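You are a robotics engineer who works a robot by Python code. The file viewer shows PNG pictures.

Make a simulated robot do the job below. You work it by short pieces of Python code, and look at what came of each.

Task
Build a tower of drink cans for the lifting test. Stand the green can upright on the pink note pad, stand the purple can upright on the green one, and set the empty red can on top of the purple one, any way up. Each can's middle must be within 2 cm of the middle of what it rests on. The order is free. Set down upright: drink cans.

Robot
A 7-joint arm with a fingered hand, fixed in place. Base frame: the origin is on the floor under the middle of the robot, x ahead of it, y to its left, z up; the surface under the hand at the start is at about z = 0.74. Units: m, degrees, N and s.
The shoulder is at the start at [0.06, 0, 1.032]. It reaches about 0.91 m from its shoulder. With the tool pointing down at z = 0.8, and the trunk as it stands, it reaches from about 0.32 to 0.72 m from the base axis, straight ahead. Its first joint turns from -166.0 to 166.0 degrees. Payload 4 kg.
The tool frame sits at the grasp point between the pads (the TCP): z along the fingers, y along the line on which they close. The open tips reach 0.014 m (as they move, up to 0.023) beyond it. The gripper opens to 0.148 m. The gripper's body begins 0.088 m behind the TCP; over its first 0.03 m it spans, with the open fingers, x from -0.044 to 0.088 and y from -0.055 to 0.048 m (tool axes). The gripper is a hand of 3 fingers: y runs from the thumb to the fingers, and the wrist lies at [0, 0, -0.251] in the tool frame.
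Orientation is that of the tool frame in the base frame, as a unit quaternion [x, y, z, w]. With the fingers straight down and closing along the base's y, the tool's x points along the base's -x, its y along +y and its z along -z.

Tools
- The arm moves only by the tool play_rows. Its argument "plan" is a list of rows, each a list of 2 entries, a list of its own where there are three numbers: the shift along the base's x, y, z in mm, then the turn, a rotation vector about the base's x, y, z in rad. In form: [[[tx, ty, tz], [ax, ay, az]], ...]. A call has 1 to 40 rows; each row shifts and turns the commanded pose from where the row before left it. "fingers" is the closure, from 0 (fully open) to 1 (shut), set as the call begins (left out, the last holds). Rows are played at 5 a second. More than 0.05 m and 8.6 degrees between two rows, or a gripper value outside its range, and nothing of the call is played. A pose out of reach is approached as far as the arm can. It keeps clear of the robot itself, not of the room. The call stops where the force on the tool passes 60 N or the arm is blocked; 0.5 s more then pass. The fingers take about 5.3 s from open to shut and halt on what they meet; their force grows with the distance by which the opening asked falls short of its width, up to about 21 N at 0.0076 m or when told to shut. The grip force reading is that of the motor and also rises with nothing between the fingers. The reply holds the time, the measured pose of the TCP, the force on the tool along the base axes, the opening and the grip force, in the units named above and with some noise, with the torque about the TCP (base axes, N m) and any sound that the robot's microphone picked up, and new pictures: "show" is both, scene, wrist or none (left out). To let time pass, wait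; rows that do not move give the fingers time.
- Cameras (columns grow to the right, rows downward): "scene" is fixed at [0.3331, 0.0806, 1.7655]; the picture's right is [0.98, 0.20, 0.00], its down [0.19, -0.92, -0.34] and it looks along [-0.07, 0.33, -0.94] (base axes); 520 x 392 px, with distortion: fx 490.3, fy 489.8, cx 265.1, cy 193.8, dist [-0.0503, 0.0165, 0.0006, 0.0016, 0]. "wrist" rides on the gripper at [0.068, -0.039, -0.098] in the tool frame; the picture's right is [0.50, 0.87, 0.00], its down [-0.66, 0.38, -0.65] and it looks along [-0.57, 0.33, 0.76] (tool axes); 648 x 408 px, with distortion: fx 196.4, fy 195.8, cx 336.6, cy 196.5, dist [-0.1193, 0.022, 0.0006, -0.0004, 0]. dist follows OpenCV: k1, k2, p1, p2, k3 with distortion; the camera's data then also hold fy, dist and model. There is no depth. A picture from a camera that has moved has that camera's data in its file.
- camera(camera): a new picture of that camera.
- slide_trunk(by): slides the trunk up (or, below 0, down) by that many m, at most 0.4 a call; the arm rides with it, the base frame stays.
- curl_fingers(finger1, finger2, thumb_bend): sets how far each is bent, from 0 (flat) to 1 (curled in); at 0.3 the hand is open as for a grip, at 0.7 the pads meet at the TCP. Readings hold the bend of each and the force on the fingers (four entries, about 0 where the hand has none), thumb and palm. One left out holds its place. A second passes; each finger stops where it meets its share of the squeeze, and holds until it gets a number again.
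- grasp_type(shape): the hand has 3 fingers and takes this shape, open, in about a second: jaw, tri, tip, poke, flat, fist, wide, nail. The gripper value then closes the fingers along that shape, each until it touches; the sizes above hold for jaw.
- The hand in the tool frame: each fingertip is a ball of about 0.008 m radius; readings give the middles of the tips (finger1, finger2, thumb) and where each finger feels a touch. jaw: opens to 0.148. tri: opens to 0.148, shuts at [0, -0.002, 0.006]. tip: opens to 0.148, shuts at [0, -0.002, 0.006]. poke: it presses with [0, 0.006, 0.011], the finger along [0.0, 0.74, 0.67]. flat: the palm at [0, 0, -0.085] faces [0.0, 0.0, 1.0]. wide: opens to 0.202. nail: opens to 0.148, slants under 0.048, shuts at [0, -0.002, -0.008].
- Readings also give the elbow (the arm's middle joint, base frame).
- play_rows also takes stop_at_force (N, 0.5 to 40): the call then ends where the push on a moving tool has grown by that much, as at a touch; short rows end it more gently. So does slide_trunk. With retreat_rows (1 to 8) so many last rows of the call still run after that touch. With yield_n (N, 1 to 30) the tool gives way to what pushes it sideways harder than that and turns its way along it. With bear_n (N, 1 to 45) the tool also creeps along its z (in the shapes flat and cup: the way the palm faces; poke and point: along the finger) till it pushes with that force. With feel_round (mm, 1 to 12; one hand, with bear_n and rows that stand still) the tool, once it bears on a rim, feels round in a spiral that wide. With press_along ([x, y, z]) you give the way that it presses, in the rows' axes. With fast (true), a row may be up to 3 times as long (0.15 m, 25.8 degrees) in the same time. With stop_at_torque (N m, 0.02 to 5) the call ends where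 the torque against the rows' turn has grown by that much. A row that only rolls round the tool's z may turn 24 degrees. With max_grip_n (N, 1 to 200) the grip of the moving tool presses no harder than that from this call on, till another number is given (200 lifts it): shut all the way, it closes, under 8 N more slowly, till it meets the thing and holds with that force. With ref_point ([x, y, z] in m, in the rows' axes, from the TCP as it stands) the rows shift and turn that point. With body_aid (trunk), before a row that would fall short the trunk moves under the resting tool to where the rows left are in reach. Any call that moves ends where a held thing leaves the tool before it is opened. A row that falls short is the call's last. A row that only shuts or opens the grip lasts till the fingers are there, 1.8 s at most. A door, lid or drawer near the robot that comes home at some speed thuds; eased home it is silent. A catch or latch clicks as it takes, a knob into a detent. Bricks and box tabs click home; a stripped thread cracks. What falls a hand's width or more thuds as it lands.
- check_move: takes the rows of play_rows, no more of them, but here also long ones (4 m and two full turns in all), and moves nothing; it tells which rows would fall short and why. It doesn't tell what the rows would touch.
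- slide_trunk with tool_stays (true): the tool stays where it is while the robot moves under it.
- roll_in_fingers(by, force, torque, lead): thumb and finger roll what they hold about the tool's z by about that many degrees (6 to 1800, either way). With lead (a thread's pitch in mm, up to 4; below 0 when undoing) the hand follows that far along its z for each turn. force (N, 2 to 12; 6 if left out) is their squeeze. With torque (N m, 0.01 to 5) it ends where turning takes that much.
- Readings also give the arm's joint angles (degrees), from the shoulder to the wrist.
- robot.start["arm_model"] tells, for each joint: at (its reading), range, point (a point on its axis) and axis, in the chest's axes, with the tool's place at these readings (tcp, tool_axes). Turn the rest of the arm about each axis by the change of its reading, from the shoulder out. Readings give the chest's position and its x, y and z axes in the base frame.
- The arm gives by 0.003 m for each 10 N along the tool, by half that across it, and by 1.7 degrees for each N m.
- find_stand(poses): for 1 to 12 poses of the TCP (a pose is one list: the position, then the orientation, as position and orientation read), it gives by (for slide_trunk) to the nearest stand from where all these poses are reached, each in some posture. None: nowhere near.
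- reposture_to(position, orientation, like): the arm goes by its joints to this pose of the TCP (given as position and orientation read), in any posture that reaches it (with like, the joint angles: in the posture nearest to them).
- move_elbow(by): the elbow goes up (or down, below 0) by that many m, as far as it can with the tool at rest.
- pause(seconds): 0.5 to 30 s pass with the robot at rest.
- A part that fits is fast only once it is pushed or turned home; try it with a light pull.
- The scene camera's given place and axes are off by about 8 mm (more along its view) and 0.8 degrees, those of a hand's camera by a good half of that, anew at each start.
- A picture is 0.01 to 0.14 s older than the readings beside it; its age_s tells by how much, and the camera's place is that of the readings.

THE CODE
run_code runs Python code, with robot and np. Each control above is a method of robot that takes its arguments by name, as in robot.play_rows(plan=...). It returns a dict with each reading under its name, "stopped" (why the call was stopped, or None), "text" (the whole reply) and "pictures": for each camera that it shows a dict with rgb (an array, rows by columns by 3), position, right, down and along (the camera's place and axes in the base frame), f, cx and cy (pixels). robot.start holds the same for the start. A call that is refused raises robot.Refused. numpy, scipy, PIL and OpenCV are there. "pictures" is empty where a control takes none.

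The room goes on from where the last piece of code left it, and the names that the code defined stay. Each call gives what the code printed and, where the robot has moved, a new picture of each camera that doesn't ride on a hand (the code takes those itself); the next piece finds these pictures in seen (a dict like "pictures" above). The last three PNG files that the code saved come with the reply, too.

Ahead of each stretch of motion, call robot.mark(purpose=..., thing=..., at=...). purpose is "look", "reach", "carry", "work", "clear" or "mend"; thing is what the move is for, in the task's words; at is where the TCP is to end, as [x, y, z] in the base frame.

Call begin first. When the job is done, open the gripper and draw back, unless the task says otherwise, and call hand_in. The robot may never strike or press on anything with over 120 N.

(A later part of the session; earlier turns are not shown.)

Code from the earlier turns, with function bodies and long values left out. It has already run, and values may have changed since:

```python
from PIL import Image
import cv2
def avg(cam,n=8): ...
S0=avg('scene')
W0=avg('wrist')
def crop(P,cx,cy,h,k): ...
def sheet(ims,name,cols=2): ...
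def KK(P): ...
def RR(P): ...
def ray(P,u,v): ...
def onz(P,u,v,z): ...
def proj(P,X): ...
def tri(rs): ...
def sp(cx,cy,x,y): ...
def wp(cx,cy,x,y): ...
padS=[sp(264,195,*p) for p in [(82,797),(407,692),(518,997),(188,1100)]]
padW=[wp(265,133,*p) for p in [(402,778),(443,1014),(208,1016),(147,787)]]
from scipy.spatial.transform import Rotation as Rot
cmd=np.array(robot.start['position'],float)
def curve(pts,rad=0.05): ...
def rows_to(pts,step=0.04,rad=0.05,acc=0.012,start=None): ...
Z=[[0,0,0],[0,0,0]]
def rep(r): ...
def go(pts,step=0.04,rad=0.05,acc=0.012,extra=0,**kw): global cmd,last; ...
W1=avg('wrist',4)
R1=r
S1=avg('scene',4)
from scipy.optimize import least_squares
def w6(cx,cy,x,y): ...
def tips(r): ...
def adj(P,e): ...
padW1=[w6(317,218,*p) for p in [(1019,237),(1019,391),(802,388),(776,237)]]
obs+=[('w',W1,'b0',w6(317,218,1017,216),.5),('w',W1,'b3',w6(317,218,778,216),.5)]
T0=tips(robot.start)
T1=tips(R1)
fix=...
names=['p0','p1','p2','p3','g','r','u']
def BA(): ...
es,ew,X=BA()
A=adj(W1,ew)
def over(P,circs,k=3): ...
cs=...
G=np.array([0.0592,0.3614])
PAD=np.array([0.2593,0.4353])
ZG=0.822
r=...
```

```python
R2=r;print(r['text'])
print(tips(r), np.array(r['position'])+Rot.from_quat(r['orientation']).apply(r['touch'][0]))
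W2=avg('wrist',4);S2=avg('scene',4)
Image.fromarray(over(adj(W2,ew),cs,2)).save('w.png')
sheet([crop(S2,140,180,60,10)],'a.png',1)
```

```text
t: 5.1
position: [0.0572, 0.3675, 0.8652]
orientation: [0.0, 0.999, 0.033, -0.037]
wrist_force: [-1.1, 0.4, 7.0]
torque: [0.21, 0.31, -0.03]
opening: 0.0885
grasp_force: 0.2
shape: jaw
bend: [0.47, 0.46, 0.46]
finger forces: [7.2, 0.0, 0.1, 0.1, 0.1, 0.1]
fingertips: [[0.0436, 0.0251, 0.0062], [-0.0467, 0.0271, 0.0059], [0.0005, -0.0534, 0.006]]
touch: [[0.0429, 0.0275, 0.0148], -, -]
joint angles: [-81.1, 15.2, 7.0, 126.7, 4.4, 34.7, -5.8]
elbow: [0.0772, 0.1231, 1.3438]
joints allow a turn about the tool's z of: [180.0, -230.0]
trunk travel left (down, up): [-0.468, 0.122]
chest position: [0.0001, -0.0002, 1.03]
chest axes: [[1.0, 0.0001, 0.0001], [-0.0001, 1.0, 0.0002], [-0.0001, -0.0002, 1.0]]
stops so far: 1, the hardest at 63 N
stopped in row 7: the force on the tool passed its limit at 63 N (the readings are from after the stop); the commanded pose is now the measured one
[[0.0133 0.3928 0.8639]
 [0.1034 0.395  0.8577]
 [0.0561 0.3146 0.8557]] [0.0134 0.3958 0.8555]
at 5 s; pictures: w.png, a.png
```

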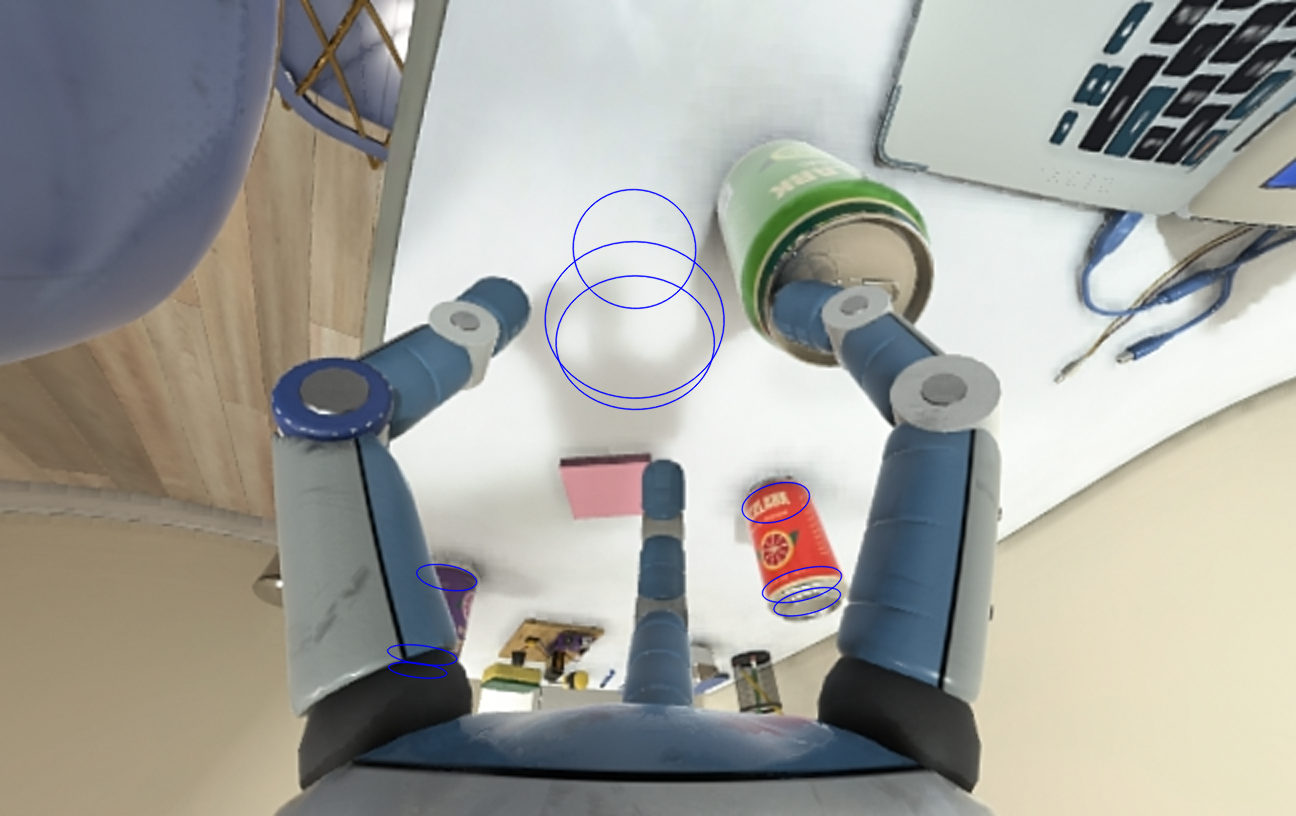

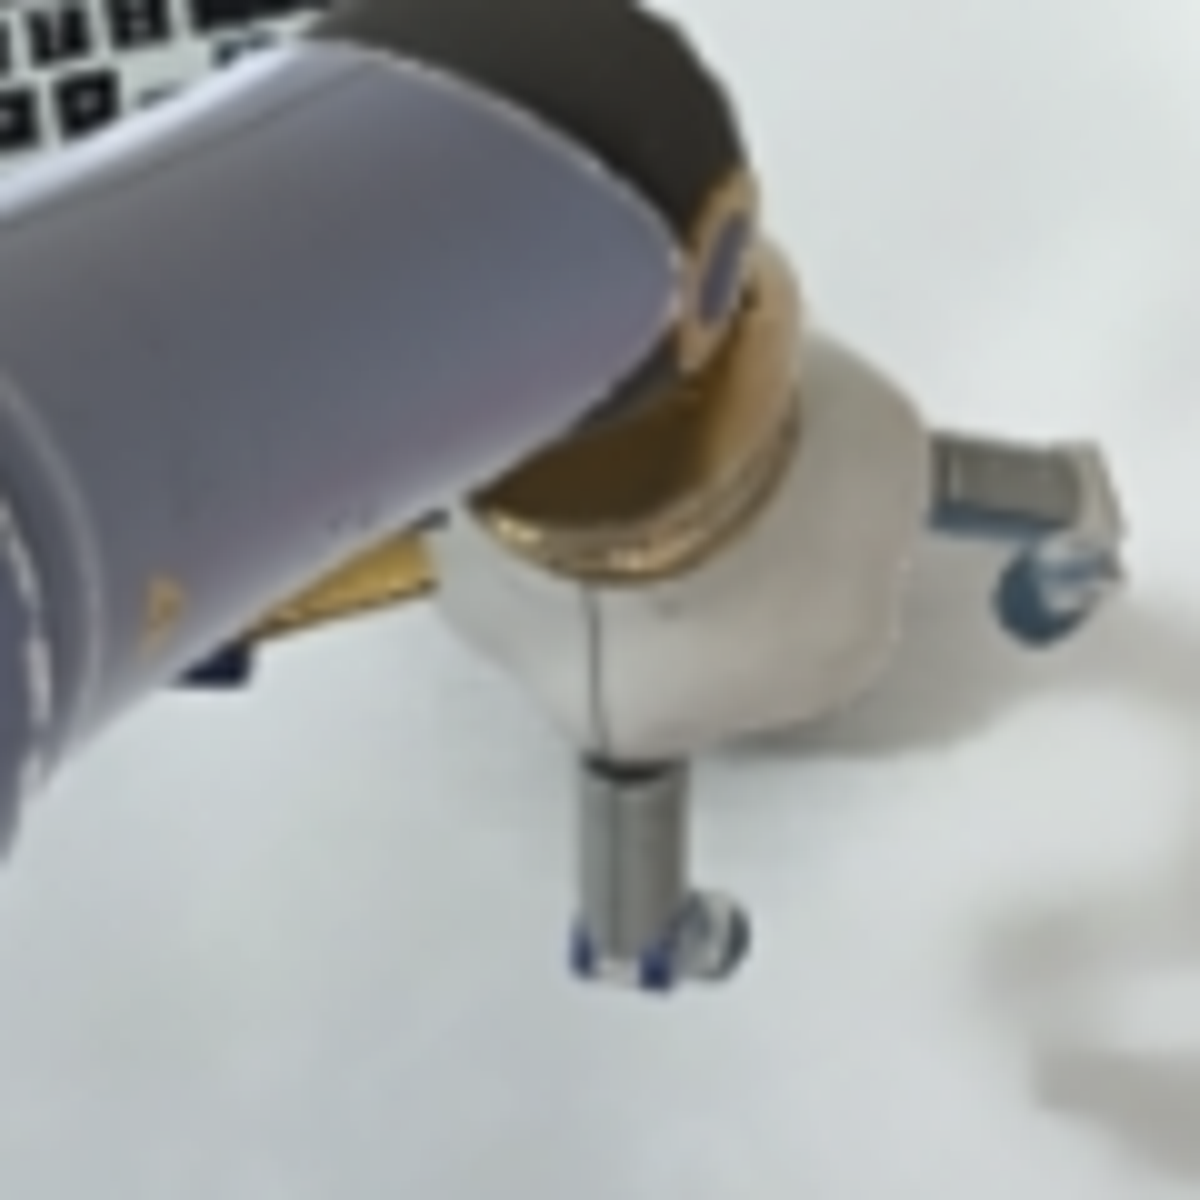

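```python
sheet([crop(W2,412,127,70,8)],'b.png',1)
A2=adj(W2,ew)
for uv in [(933,272),(880,218),(850,213),(800,235),(760,300),(790,350),(830,364)]:
    print(onz(A2,uv[0]/2-.25,uv[1]/2-.25,.854))
```

```text
[-0.0148  0.4305  0.854 ]
[-0.0166  0.4011  0.854 ]
[-0.0127  0.3921  0.854 ]
[-0.0001  0.3834  0.854 ]
[0.0221 0.3857 0.854 ]
[0.0321 0.4069 0.854 ]
[0.0296 0.4246 0.854 ]
at 5 s; pictures: b.png
```

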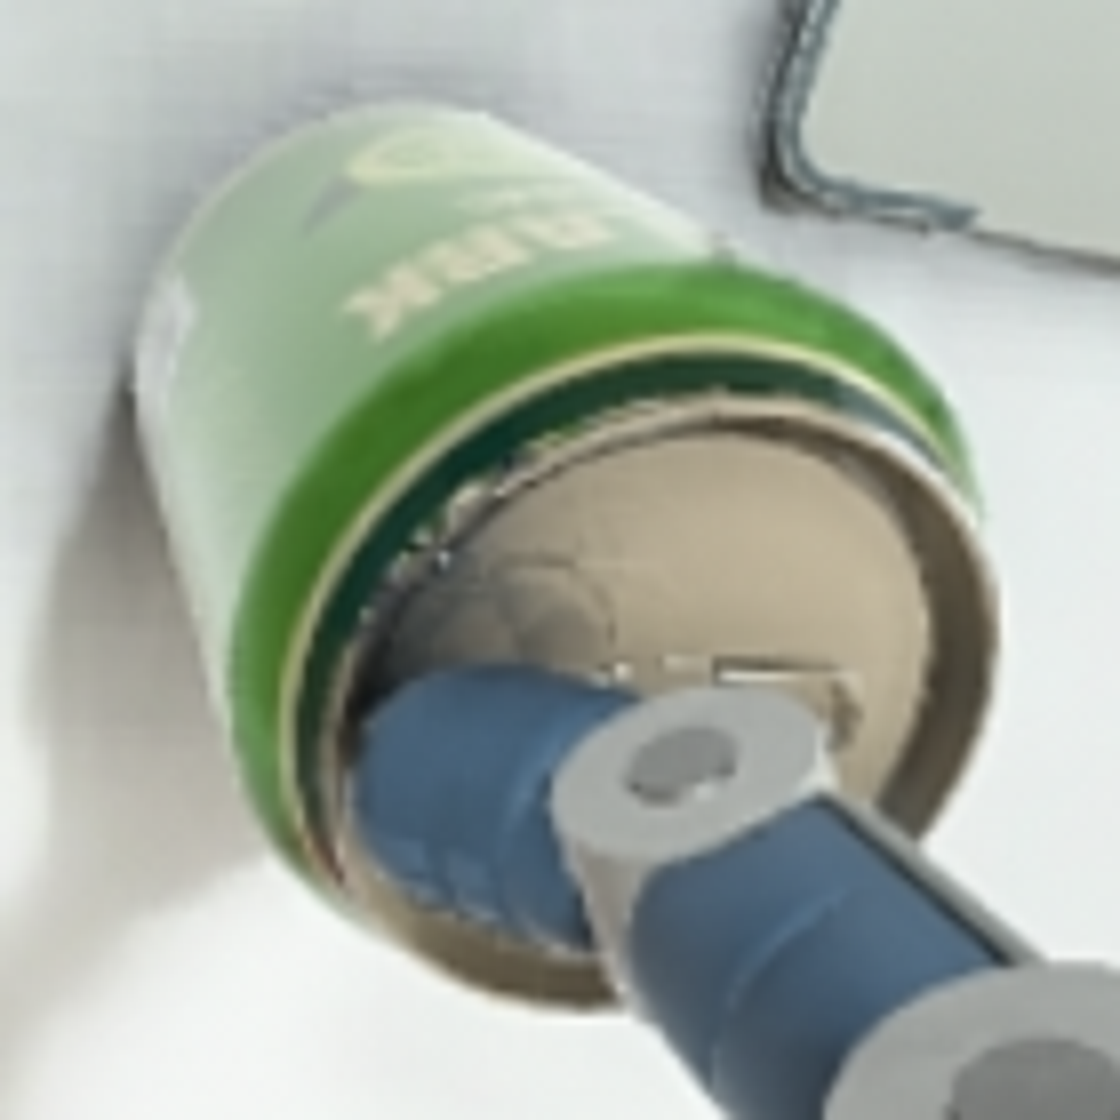

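```python
def fitc(P,uvs,z):
    p=np.array([onz(P,u,v,z)[:2] for u,v in uvs])
    s=least_squares(lambda x:np.linalg.norm(p-x[:2],axis=1)-x[2],np.r_[p.mean(0),.027]);return s.x,np.abs(s.fun).max()
f8=lambda x,y:(342+x/8-.5,57+y/8-.5)
rim=[f8(*p) for p in [(1000,630),(975,520),(870,420),(730,392),(560,440),(420,545),(335,690),(330,830),(420,965),(560,1010),(940,830)]]
for z in(.85,.853,.856):print(z,fitc(A2,rim,z))
g=fitc(A2,rim,.853)[0]
print('laptop corner',onz(A2,*f8(770,200),.745),onz(A2,*f8(1110,275),.745),onz(A2,*f8(790,5),.745))
c2=[(g[0],g[1],.853,.0275),(g[0],g[1],.838,.033),(g[0],g[1],.747,.033)]+cs[3:]
Image.fromarray(over(A2,c2,5)[200:1650,1000:2500]).save('w.png')
```

```text
0.85 (array([0.0072, 0.4152, 0.0293]), np.float64(0.0017338431079064812))
0.853 (array([0.0068, 0.4129, 0.0285]), np.float64(0.001687996228263454))
0.856 (array([0.0065, 0.4106, 0.0277]), np.float64(0.0016421493487384364))
laptop corner [-0.0463  0.4508  0.745 ] [-0.069   0.5028  0.745 ] [-0.0646  0.436   0.745 ]
at 5 s; pictures: w.png
```

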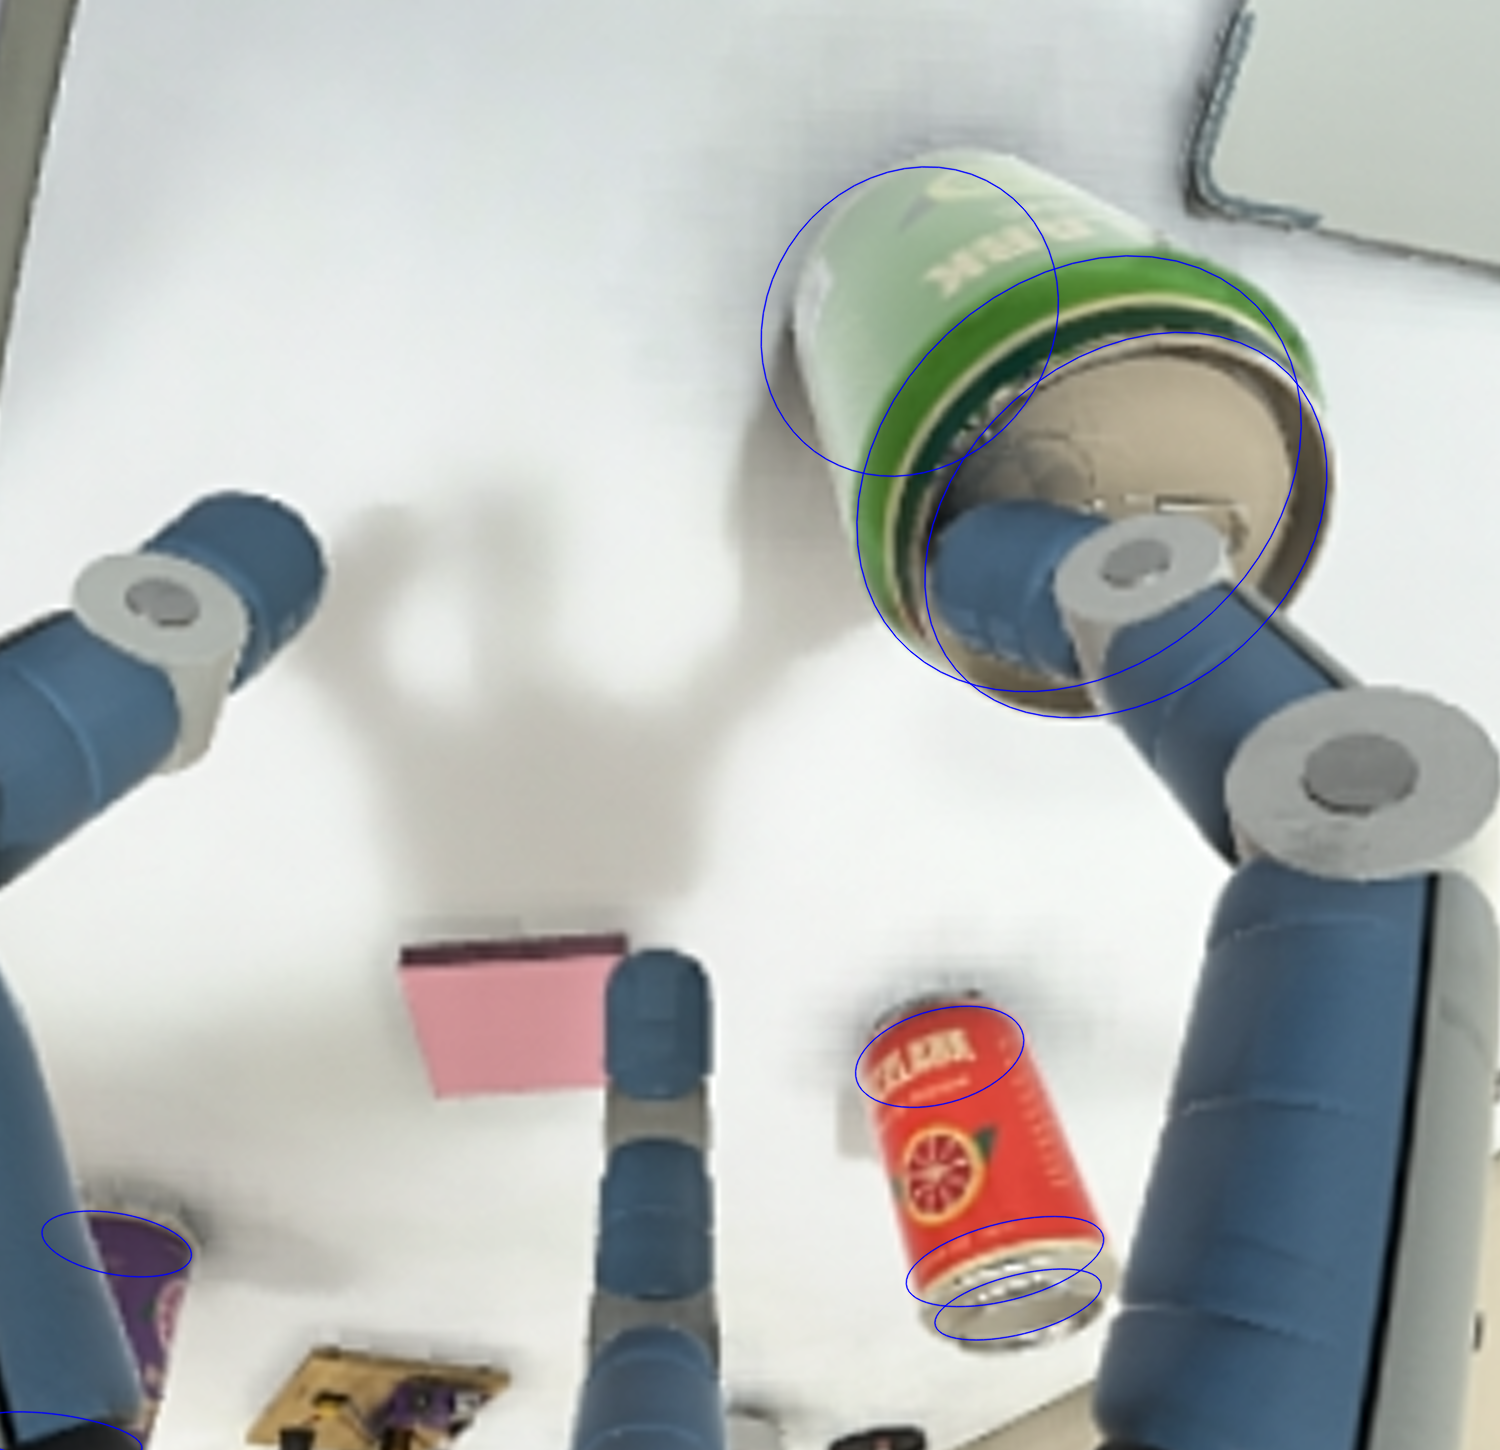

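```python
DOWN=Rot.from_quat([0,1,0,0])
def go(pts,step=0.04,rad=0.05,acc=0.012,extra=0,level=None,pre=[],**kw):
    global cmd,last
    st=cmd+sum((np.array(p[0])/1000 for p in pre),np.zeros(3))
    rows=rows_to(pts,step,rad,acc,start=st)
    if level is not None:
        rv=(DOWN*Rot.from_quat(level).inv()).as_rotvec()
        w=np.array([np.linalg.norm(x[0]) for x in rows]);w/=w.sum()
        for x,k in zip(rows,w): x[1]=(rv*k).tolist()
    r=robot.play_rows(plan=pre+rows+[Z]*extra,**kw); last=r
    cmd=np.array(r['position'],float) if r['stopped'] else np.array(pts[-1],float)
    rep(r); return r
G=np.array([0.002,0.416])
robot.mark(purpose='mend',thing='green can',at=[*G,0.905])
r=robot.play_rows(plan=[[[0,0,d],[0,0,0]] for d in (1.5,2,2.5,3,5,8)]);rep(r)
cmd=cmd+[0,0,.022]
if not r['stopped']:
    r=go([[cmd[0],cmd[1],.905],[*G,.905]],step=.025,rad=.018,acc=.008,level=r['orientation'],fingers=0.1,extra=1)
W3=avg('wrist',4);R3=r
Image.fromarray(W3['rgb']).resize((1296,816),Image.LANCZOS).save('w.png')
sheet([crop(W3,335,135,60,8)],'b.png',1)
```

```text
stopped None
  t 6.9
  position [0.0569, 0.3667, 0.8887]
  orientation [-0.001, 0.999, 0.028, -0.029]
  wrist_force [0.3, 0.6, -0.1]
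  torque [0.03, -0.01, 0.0]
  opening 0.0896
  grasp_force 0.1
  bend [0.46, 0.46, 0.46]
  finger forces [0.0, 0.0, 0.1, 0.0, 0.1, 0.0]
  fingertips [[0.0451, 0.0258, 0.0053], [-0.0467, 0.0271, 0.0059], [0.0005, -0.0534, 0.006]]
  joint angles [-81.7, 12.4, 6.9, 125.2, 3.1, 39.4, -4.1]
  joints allow a turn about the tool's z of [190.0, -230.0]
  stops so far 1, the hardest at 63 N
  stopped None
  t 8.7
  position [0.0022, 0.4151, 0.9065]
  orientation [0.001, 1.0, 0.001, 0.0]
  wrist_force [-0.4, 0.1, 0.0]
  torque [-0.03, -0.01, 0.02]
  opening 0.1317
  grasp_force 0.1
  bend [0.34, 0.34, 0.35]
  finger forces [0.0, 0.0, 0.0, 0.1, 0.1, 0.0]
  fingertips [[0.0641, 0.0374, 0.006], [-0.0653, 0.0376, 0.0063], [0.0, -0.0751, 0.0063]]
  joint angles [-90.6, 19.8, 8.6, 110.2, -3.7, 50.1, 11.2]
  joints allow a turn about the tool's z of [100.0, -230.0]
  stops so far 1, the hardest at 63 N
at 9 s; pictures: scene, w.png, b.png
```

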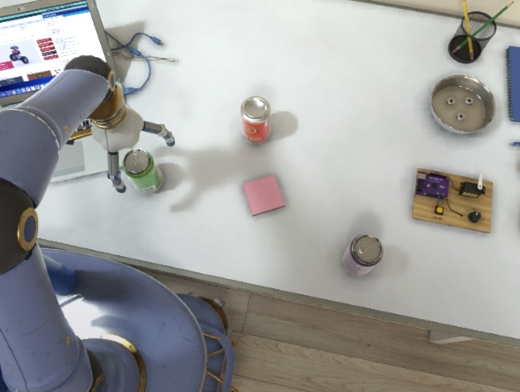

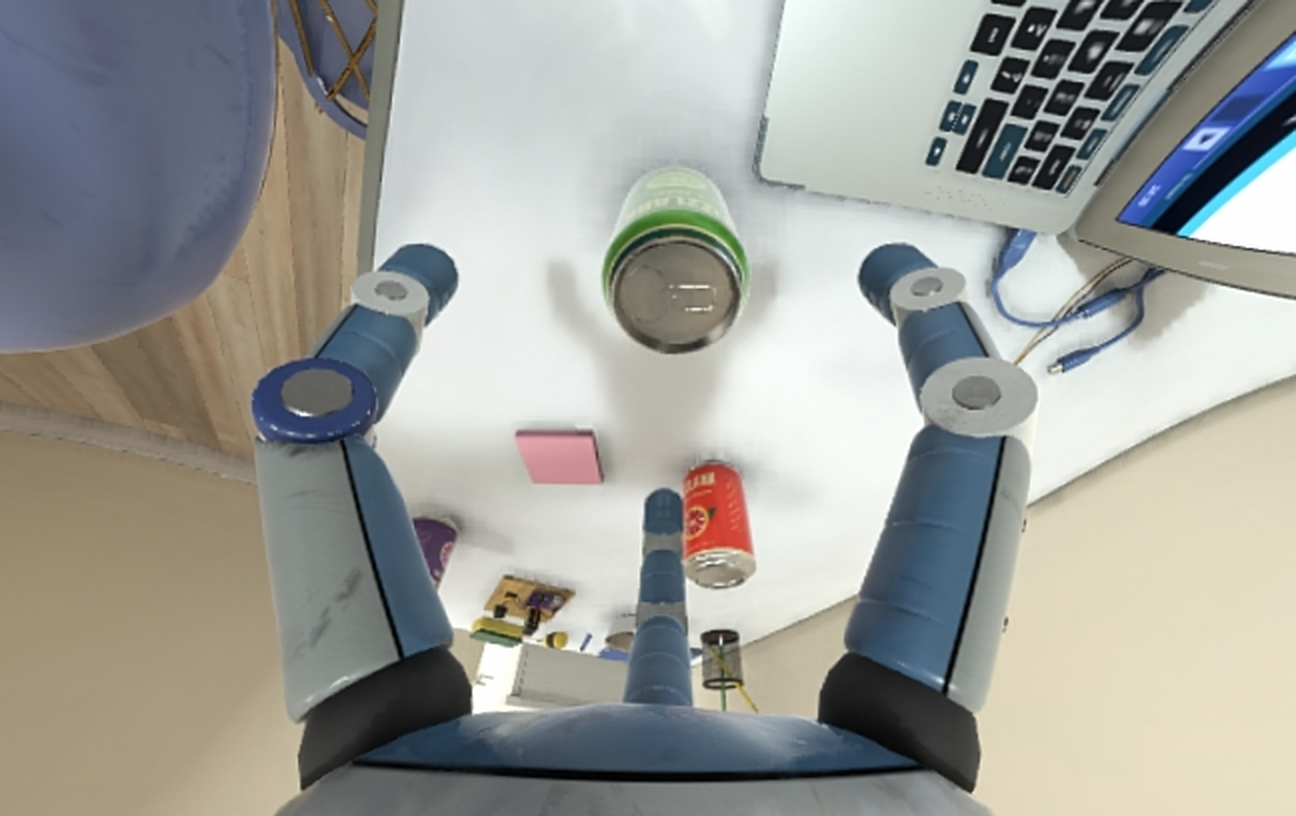

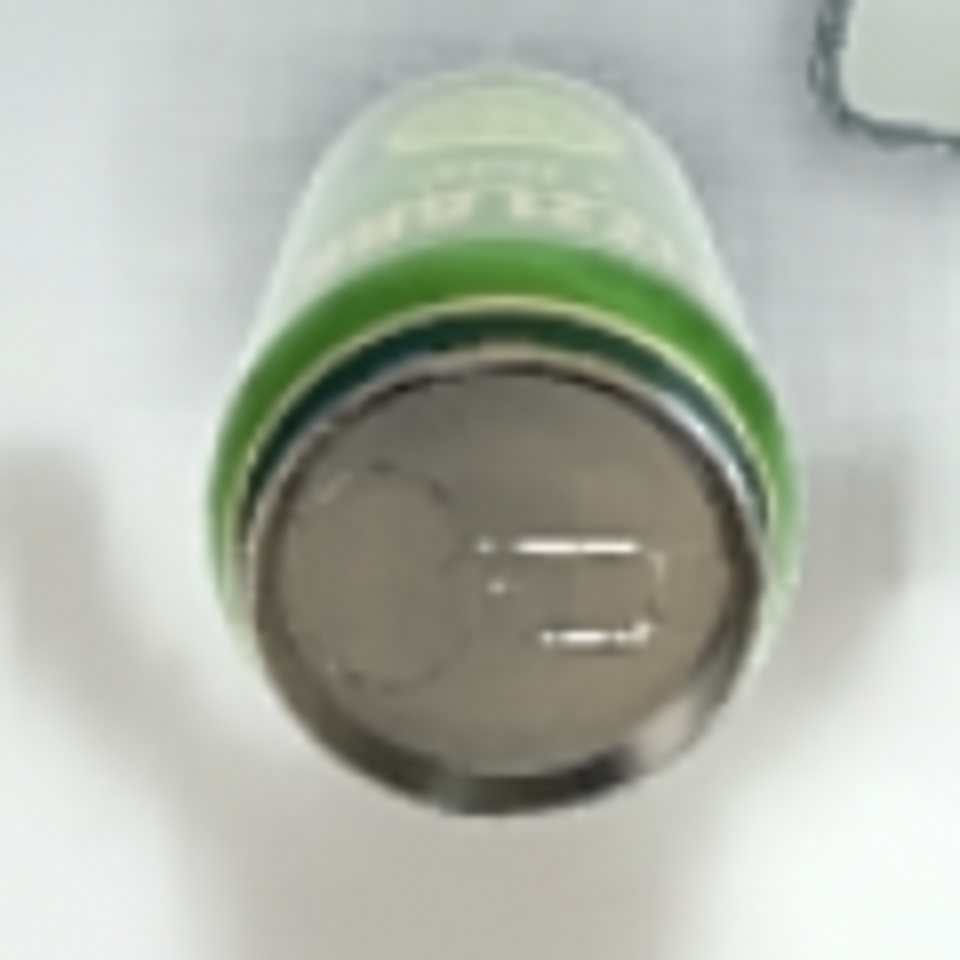

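```python
f8=lambda x,y:(275+x/8-.5,75+y/8-.5)
rim=[f8(*p) for p in [(243,590),(300,435),(505,341),(705,425),(766,580),(700,735),(505,817),(320,750)]]
A3=adj(W3,ew)
g,e=fitc(A3,rim,.853);print(g,e)
G=g[:2]
assert np.linalg.norm(G-cmd[:2])<.012
robot.mark(purpose='reach',thing='green can',at=[*G,ZG])
r=go([[*G,.88],[*G,ZG]],step=0.02,acc=0.008,rad=.01,fingers=0.33,stop_at_force=6,show='wrist')
Image.fromarray(over(adj(r['pictures']['wrist'],ew),[(*G,.853,.0275),(*G,.838,.033),(*G,.747,.033)],2)).save('w.png')
```

```text
[-0.0023  0.4189  0.0271] 0.00022220670529475225
  stopped None
  t 12.6
  position [-0.0008, 0.4191, 0.8224]
  orientation [0.001, 1.0, 0.002, 0.0]
  wrist_force [0.2, 1.0, -0.1]
  torque [0.02, 0.01, 0.02]
  opening 0.099
  grasp_force 0.1
  bend [0.44, 0.44, 0.44]
  finger forces [0.1, 0.0, 0.0, 0.1, 0.0, 0.1]
  fingertips [[0.0489, 0.0277, 0.0067], [-0.0489, 0.0282, 0.006], [0.0004, -0.058, 0.0062]]
  joint angles [-93.1, 29.5, 6.3, 113.3, -5.0, 37.3, 12.6]
  joints allow a turn about the tool's z of [50.0, -230.0]
  stops so far 1, the hardest at 63 N
at 13 s; pictures: scene, w.png
```

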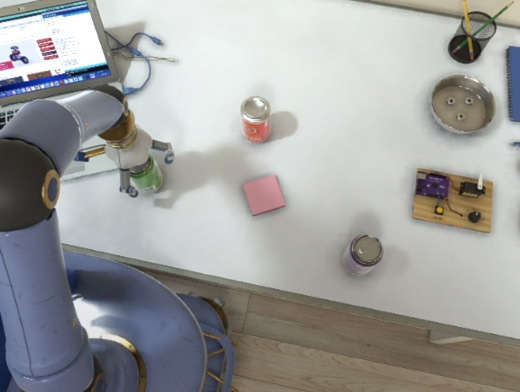

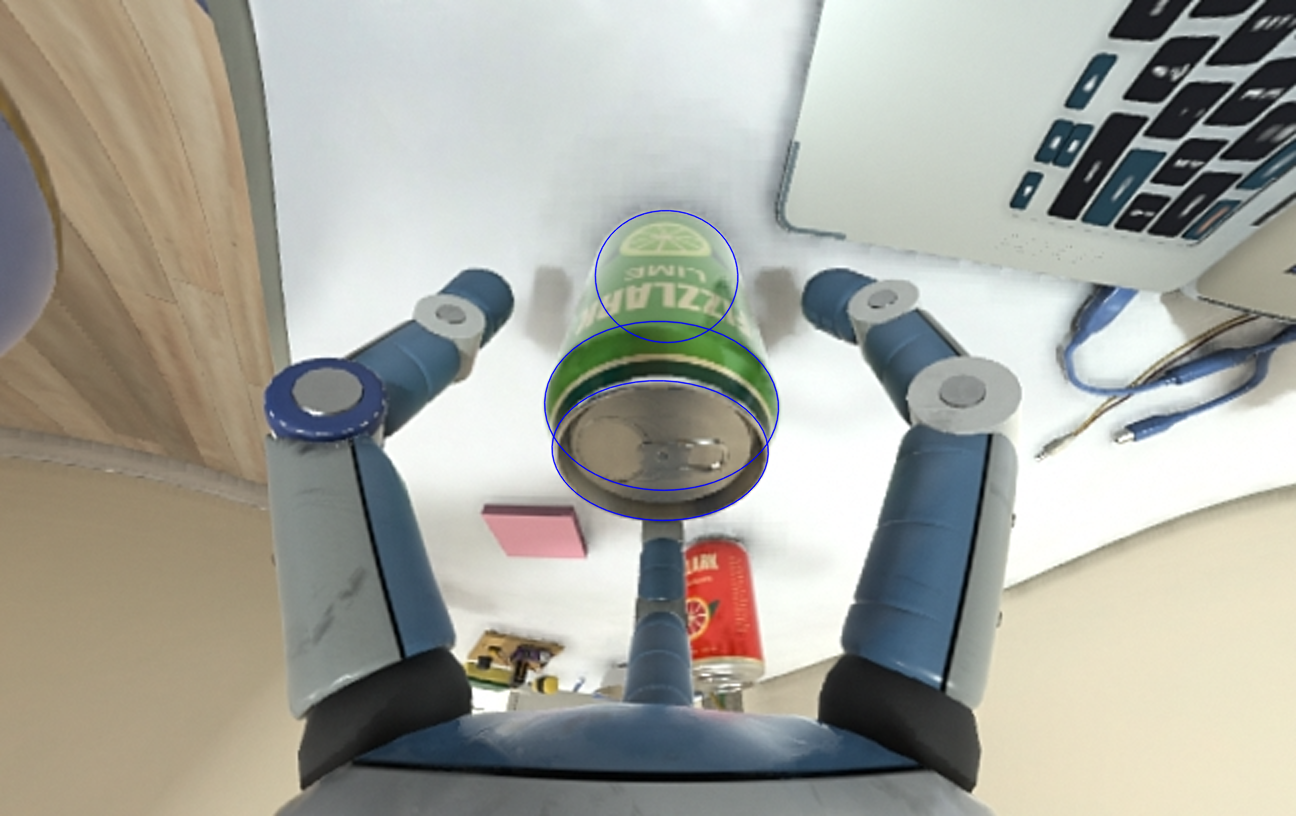

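```python
def ctr(r):
    p=np.array(r['fingertips'])[:,:2]
    return least_squares(lambda x:np.linalg.norm(p-x[:2],axis=1)-x[2],[0,0,.04]).x
def can(xy,zb): return [(*xy,zb+.1152,.0272),(*xy,zb+.1,.033),(*xy,zb+.0095,.033)]
ZT=.7375
r=robot.play_rows(plan=[Z]*7,fingers=1.0,max_grip_n=20,show='wrist');rep(r);print(ctr(r));RG=r
Image.fromarray(over(adj(r['pictures']['wrist'],ew),can(G,ZT)+[(*PAD,.747,.038)],2)).save('w.png')
```

```text
stopped None
  t 16.4
  position [-0.001, 0.4191, 0.8221]
  orientation [0.001, 1.0, 0.002, 0.0]
  wrist_force [0.2, 0.3, 0.1]
  mean force [-0.03, -0.1, 0.0]
  torque [0.06, 0.0, -0.03]
  opening 0.0602
  grasp_force 20.1
  bend [0.53, 0.55, 0.53]
  finger forces [19.7, 17.6, 0.0, 0.0, 19.5, 0.0]
  fingertips [[0.0341, 0.0205, 0.0061], [-0.031, 0.0175, 0.005], [-0.0007, -0.0388, 0.0054]]
  touch [[0.0308, 0.0169, 0.0059], [-0.0267, 0.0157, 0.0053], [0.0012, -0.0331, 0.0048]]
  joint angles [-93.1, 29.5, 6.3, 113.3, -5.0, 37.2, 12.6]
  joints allow a turn about the tool's z of [50.0, -230.0]
  stops so far 1, the hardest at 63 N
[ 0.0025 -0.0008  0.0381]
at 16 s; pictures: scene, w.png
```

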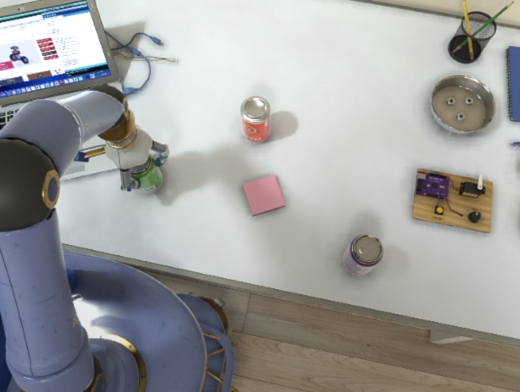

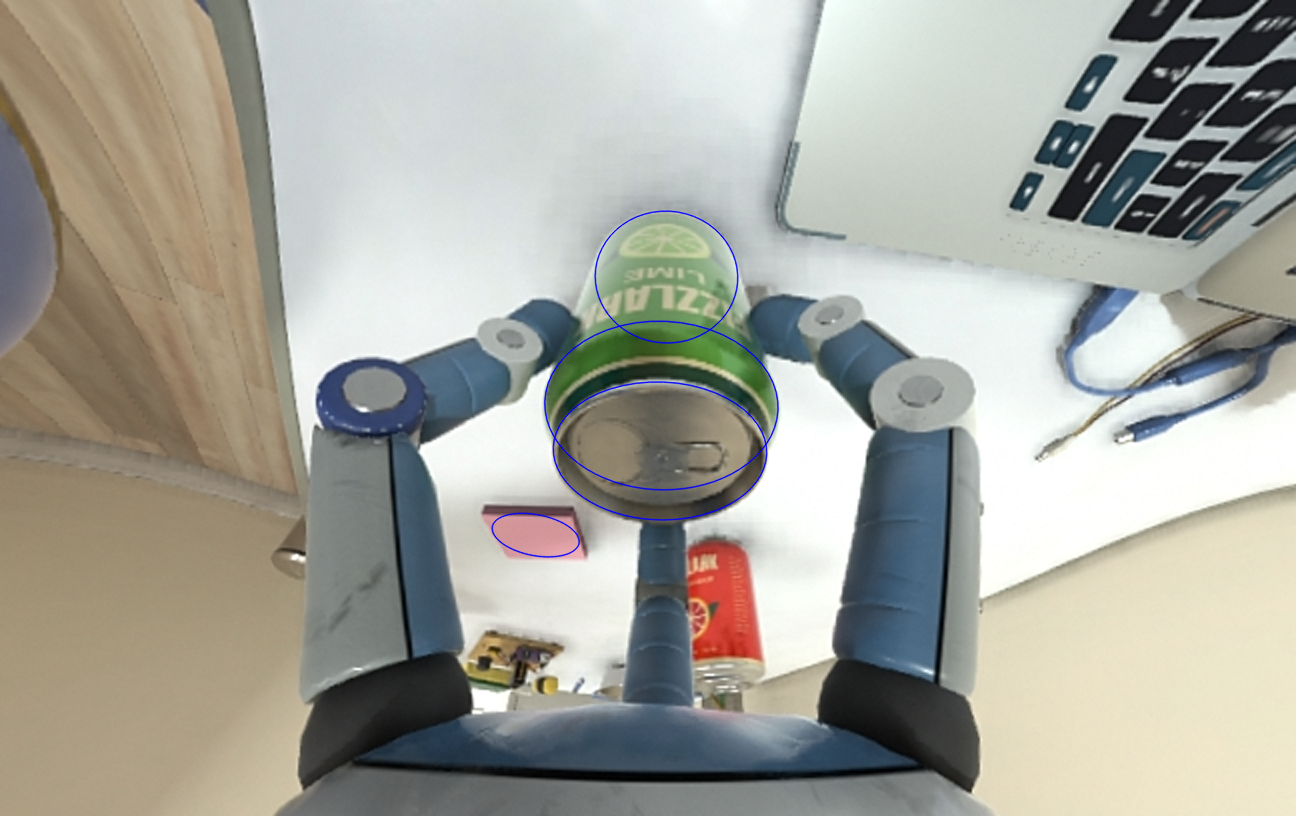

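```python
T=PAD+[0.002,0.0006]
robot.mark(purpose='carry',thing='green can',at=[*T,0.8315])
r=go([[*G,.875],[*T,.875],[*T,.843]],step=0.04,acc=0.009,rad=.04,show='wrist');print(ctr(r))
def held(r,dz):
    c=ctr(r);p=np.array(r['position'])+Rot.from_quat(r['orientation']).apply([c[0],c[1],0]);return p[:2],p[2]-dz
xy,zb=held(r,ZG-ZT);print(xy,zb)
Image.fromarray(over(adj(r['pictures']['wrist'],ew),can(xy,zb)+[(*X['p%d'%i],.002) for i in range(4)],3)).save('w.png')
Image.fromarray(over(adj(avg('scene',3),es),[(*X['p%d'%i],.002) for i in range(4)]+cs[3:],5)[400:1450,650:2000]).save('s.png')
```

```text
stopped None
  t 19.4
  position [0.2636, 0.4369, 0.8445]
  orientation [0.0, 1.0, -0.001, -0.003]
  wrist_force [-0.1, -0.4, -3.6]
  torque [-0.04, 0.04, 0.02]
  opening 0.0601
  grasp_force 20.1
  bend [0.53, 0.55, 0.53]
  finger forces [19.6, 17.7, 0.0, 0.1, 19.9, 0.1]
  fingertips [[0.034, 0.0185, 0.0055], [-0.0301, 0.0175, 0.0055], [-0.0007, -0.0388, 0.0054]]
  touch [[0.0308, 0.0152, 0.0061], [-0.0262, 0.0145, 0.0061], [0.0012, -0.0339, 0.0059]]
  joint angles [-62.9, 34.6, 2.7, 98.6, -1.8, 47.0, -23.7]
  joints allow a turn about the tool's z of [240.0, -190.0]
  stops so far 1, the hardest at 63 N
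[ 0.0023 -0.0014  0.0375]
[0.2613 0.4355] 0.7600163816652596
at 19 s; pictures: scene, w.png, s.png
```

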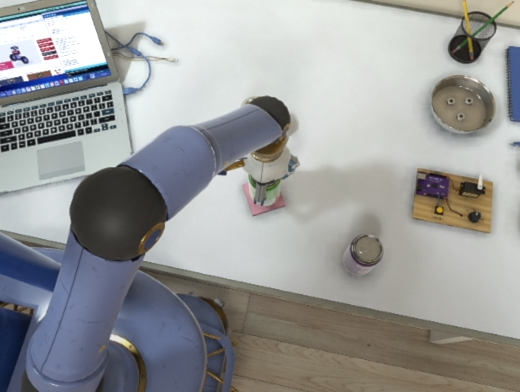

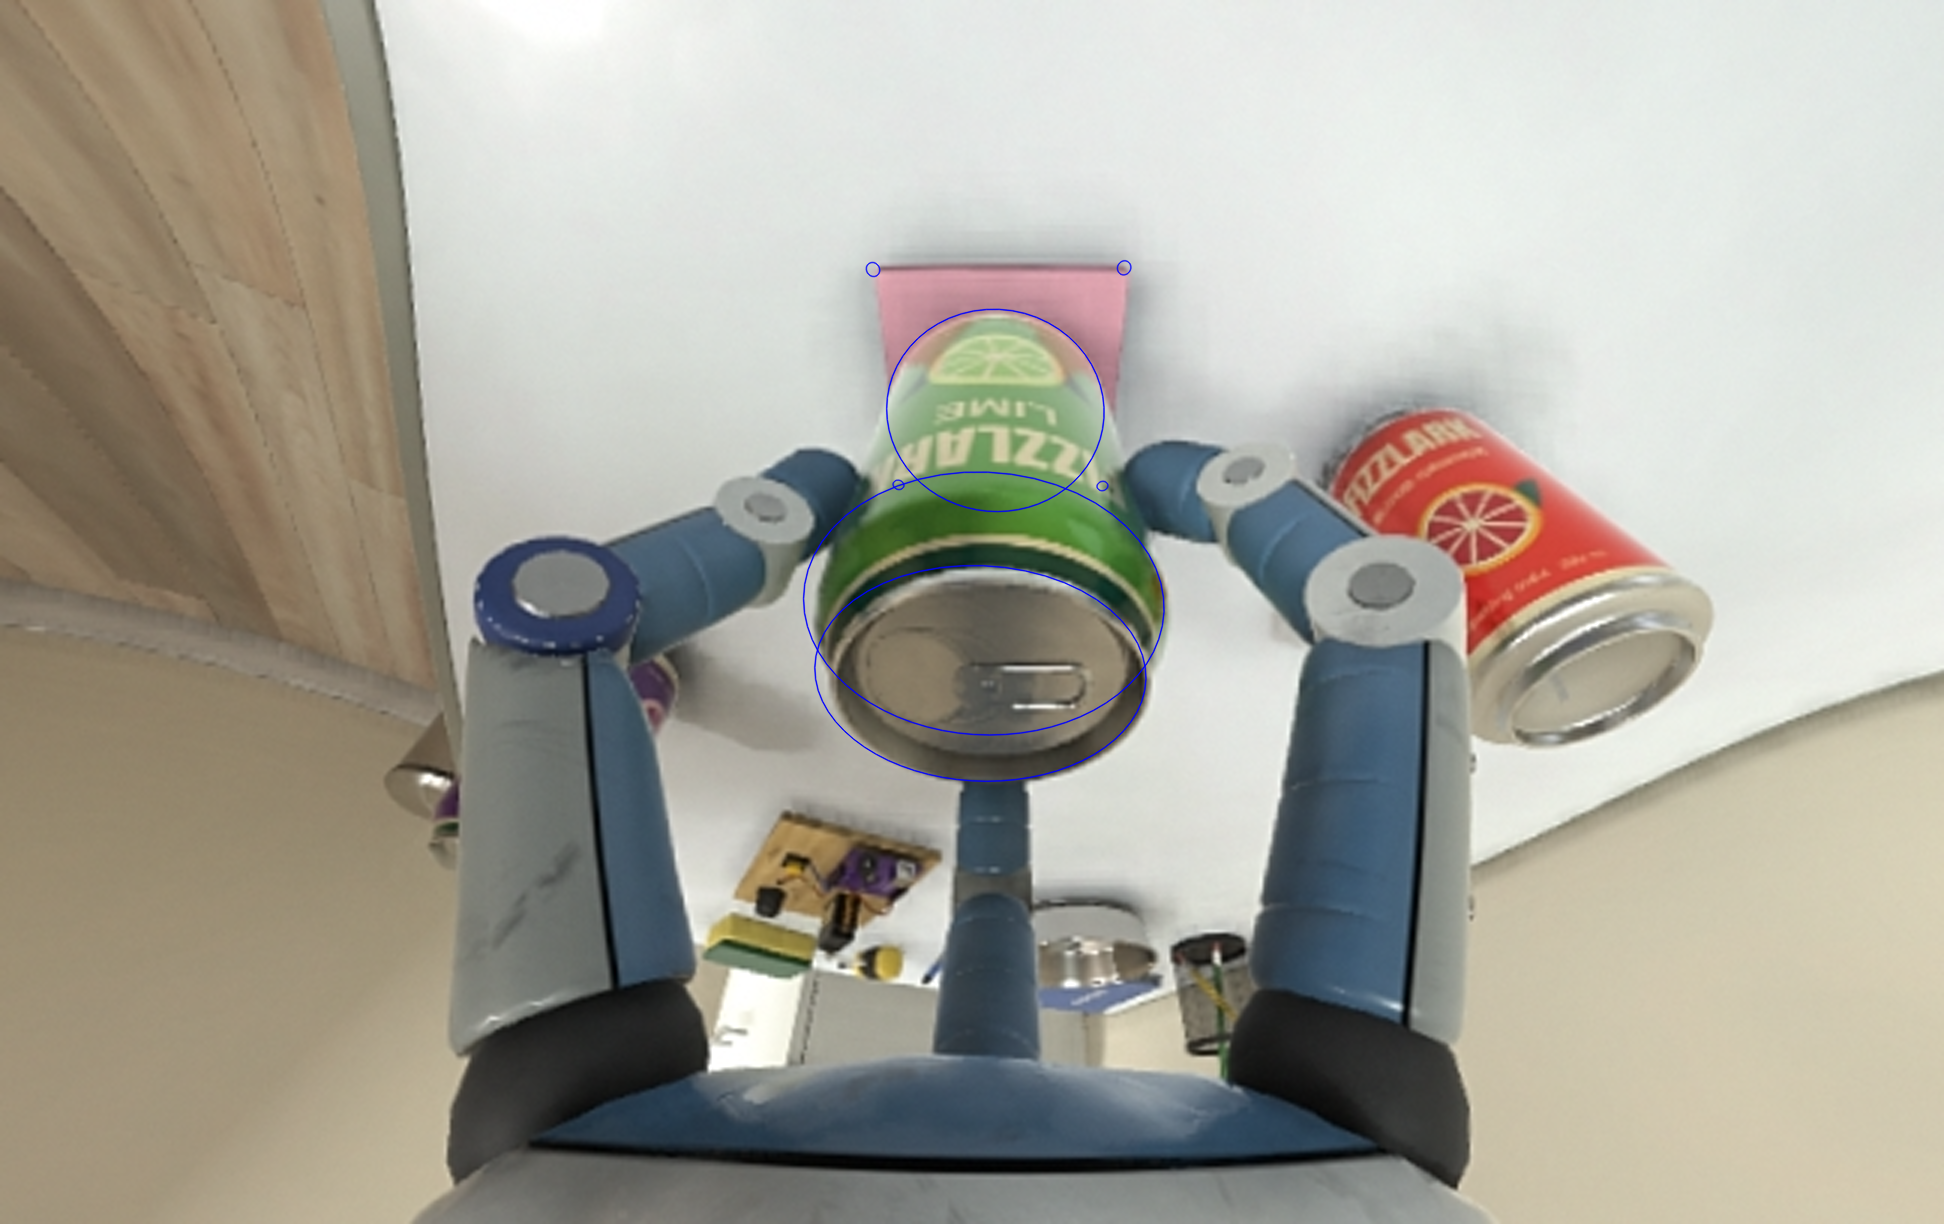

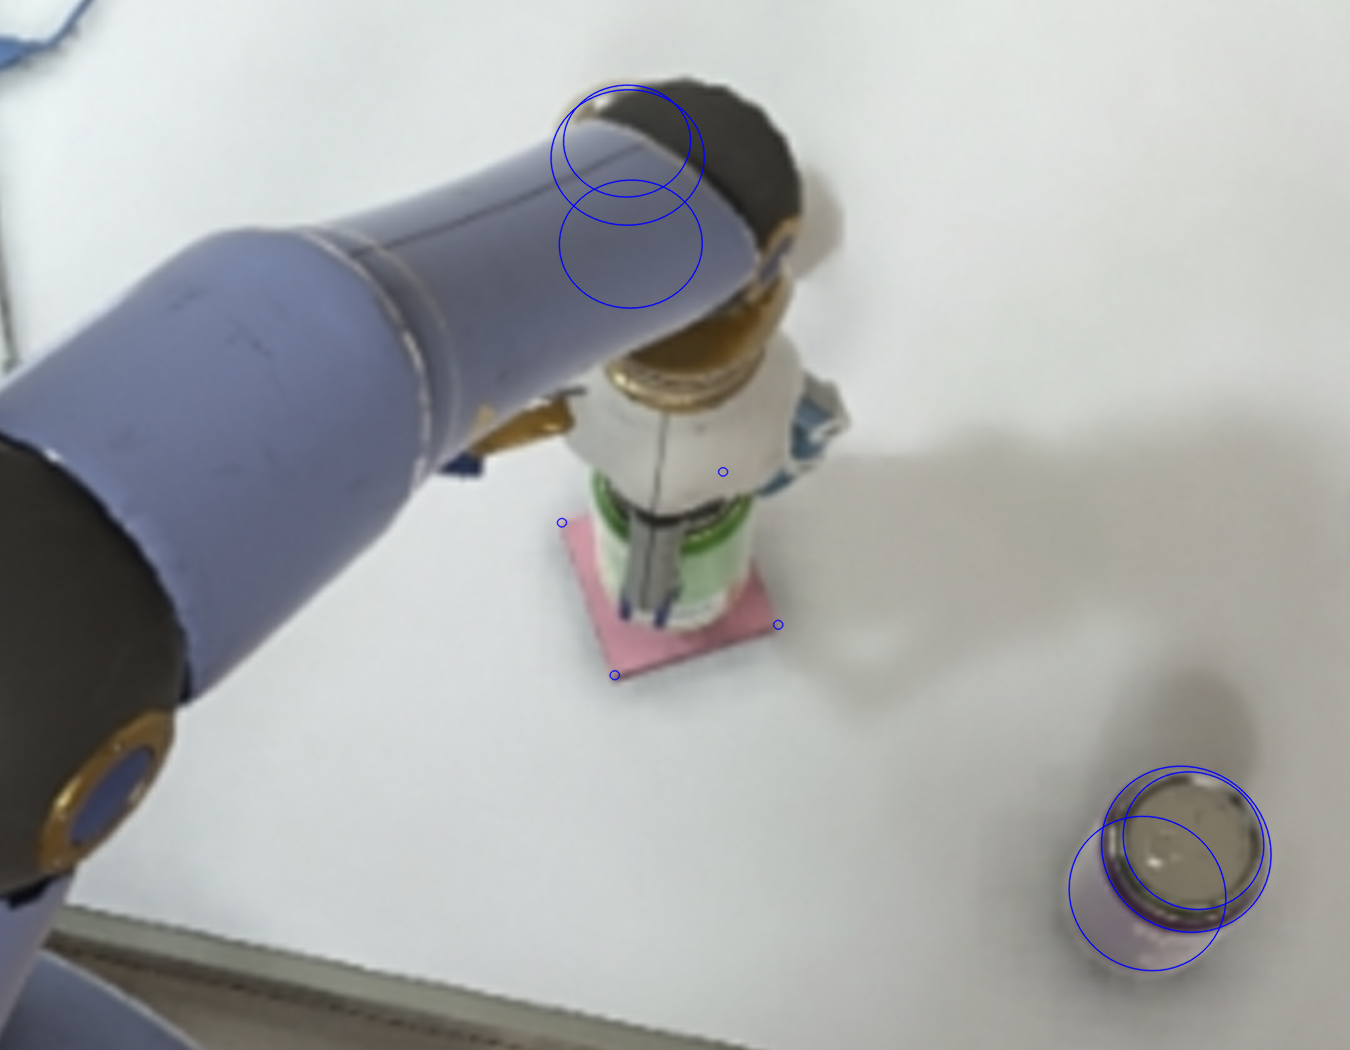

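```python
robot.mark(purpose='carry',thing='green can',at=[*T,0.8315])
r=robot.play_rows(plan=[[[-1,-.3,-4],[0,0,0]],[[-1,-.3,-3.5],[0,0,0]]]+[[[0,0,-1.5],[0,0,0]]]*9,stop_at_force=3,show='wrist');rep(r);print(held(r,ZG-ZT))
cmd=np.array(r['position'],float)
Image.fromarray(r['pictures']['wrist']['rgb']).resize((1296,816),Image.LANCZOS).save('w.png')
```

```text
stopped stopped in row 7: the force on the tool changed by as much as was asked; the commanded pose now lies on the row's line, as far along as the tool got
  t 21.4
  position [0.2598, 0.4368, 0.8317]
  orientation [0.0, 1.0, -0.001, -0.002]
  wrist_force [0.5, 0.0, -1.9]
  torque [-0.01, -0.04, -0.02]
  opening 0.0601
  grasp_force 20.3
  bend [0.53, 0.55, 0.53]
  finger forces [19.6, 17.8, 0.1, 0.0, 20.2, 0.0]
  fingertips [[0.034, 0.0185, 0.0055], [-0.0301, 0.0175, 0.0055], [-0.0007, -0.0388, 0.0054]]
  touch [[0.031, 0.0162, 0.0057], [-0.0257, 0.0149, 0.0067], [0.0005, -0.0333, 0.0065]]
  joint angles [-63.2, 35.5, 2.7, 99.4, -1.9, 45.1, -23.2]
  joints allow a turn about the tool's z of [240.0, -190.0]
  stops so far 1, the hardest at 63 N
  stopped in row 7 the force on the tool changed by as much as was asked; the commanded pose now lies on the row's line, as far along as the tool got
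(array([0.2575, 0.4354]), np.float64(0.7472118754831255))
at 21 s; pictures: scene, w.png
```

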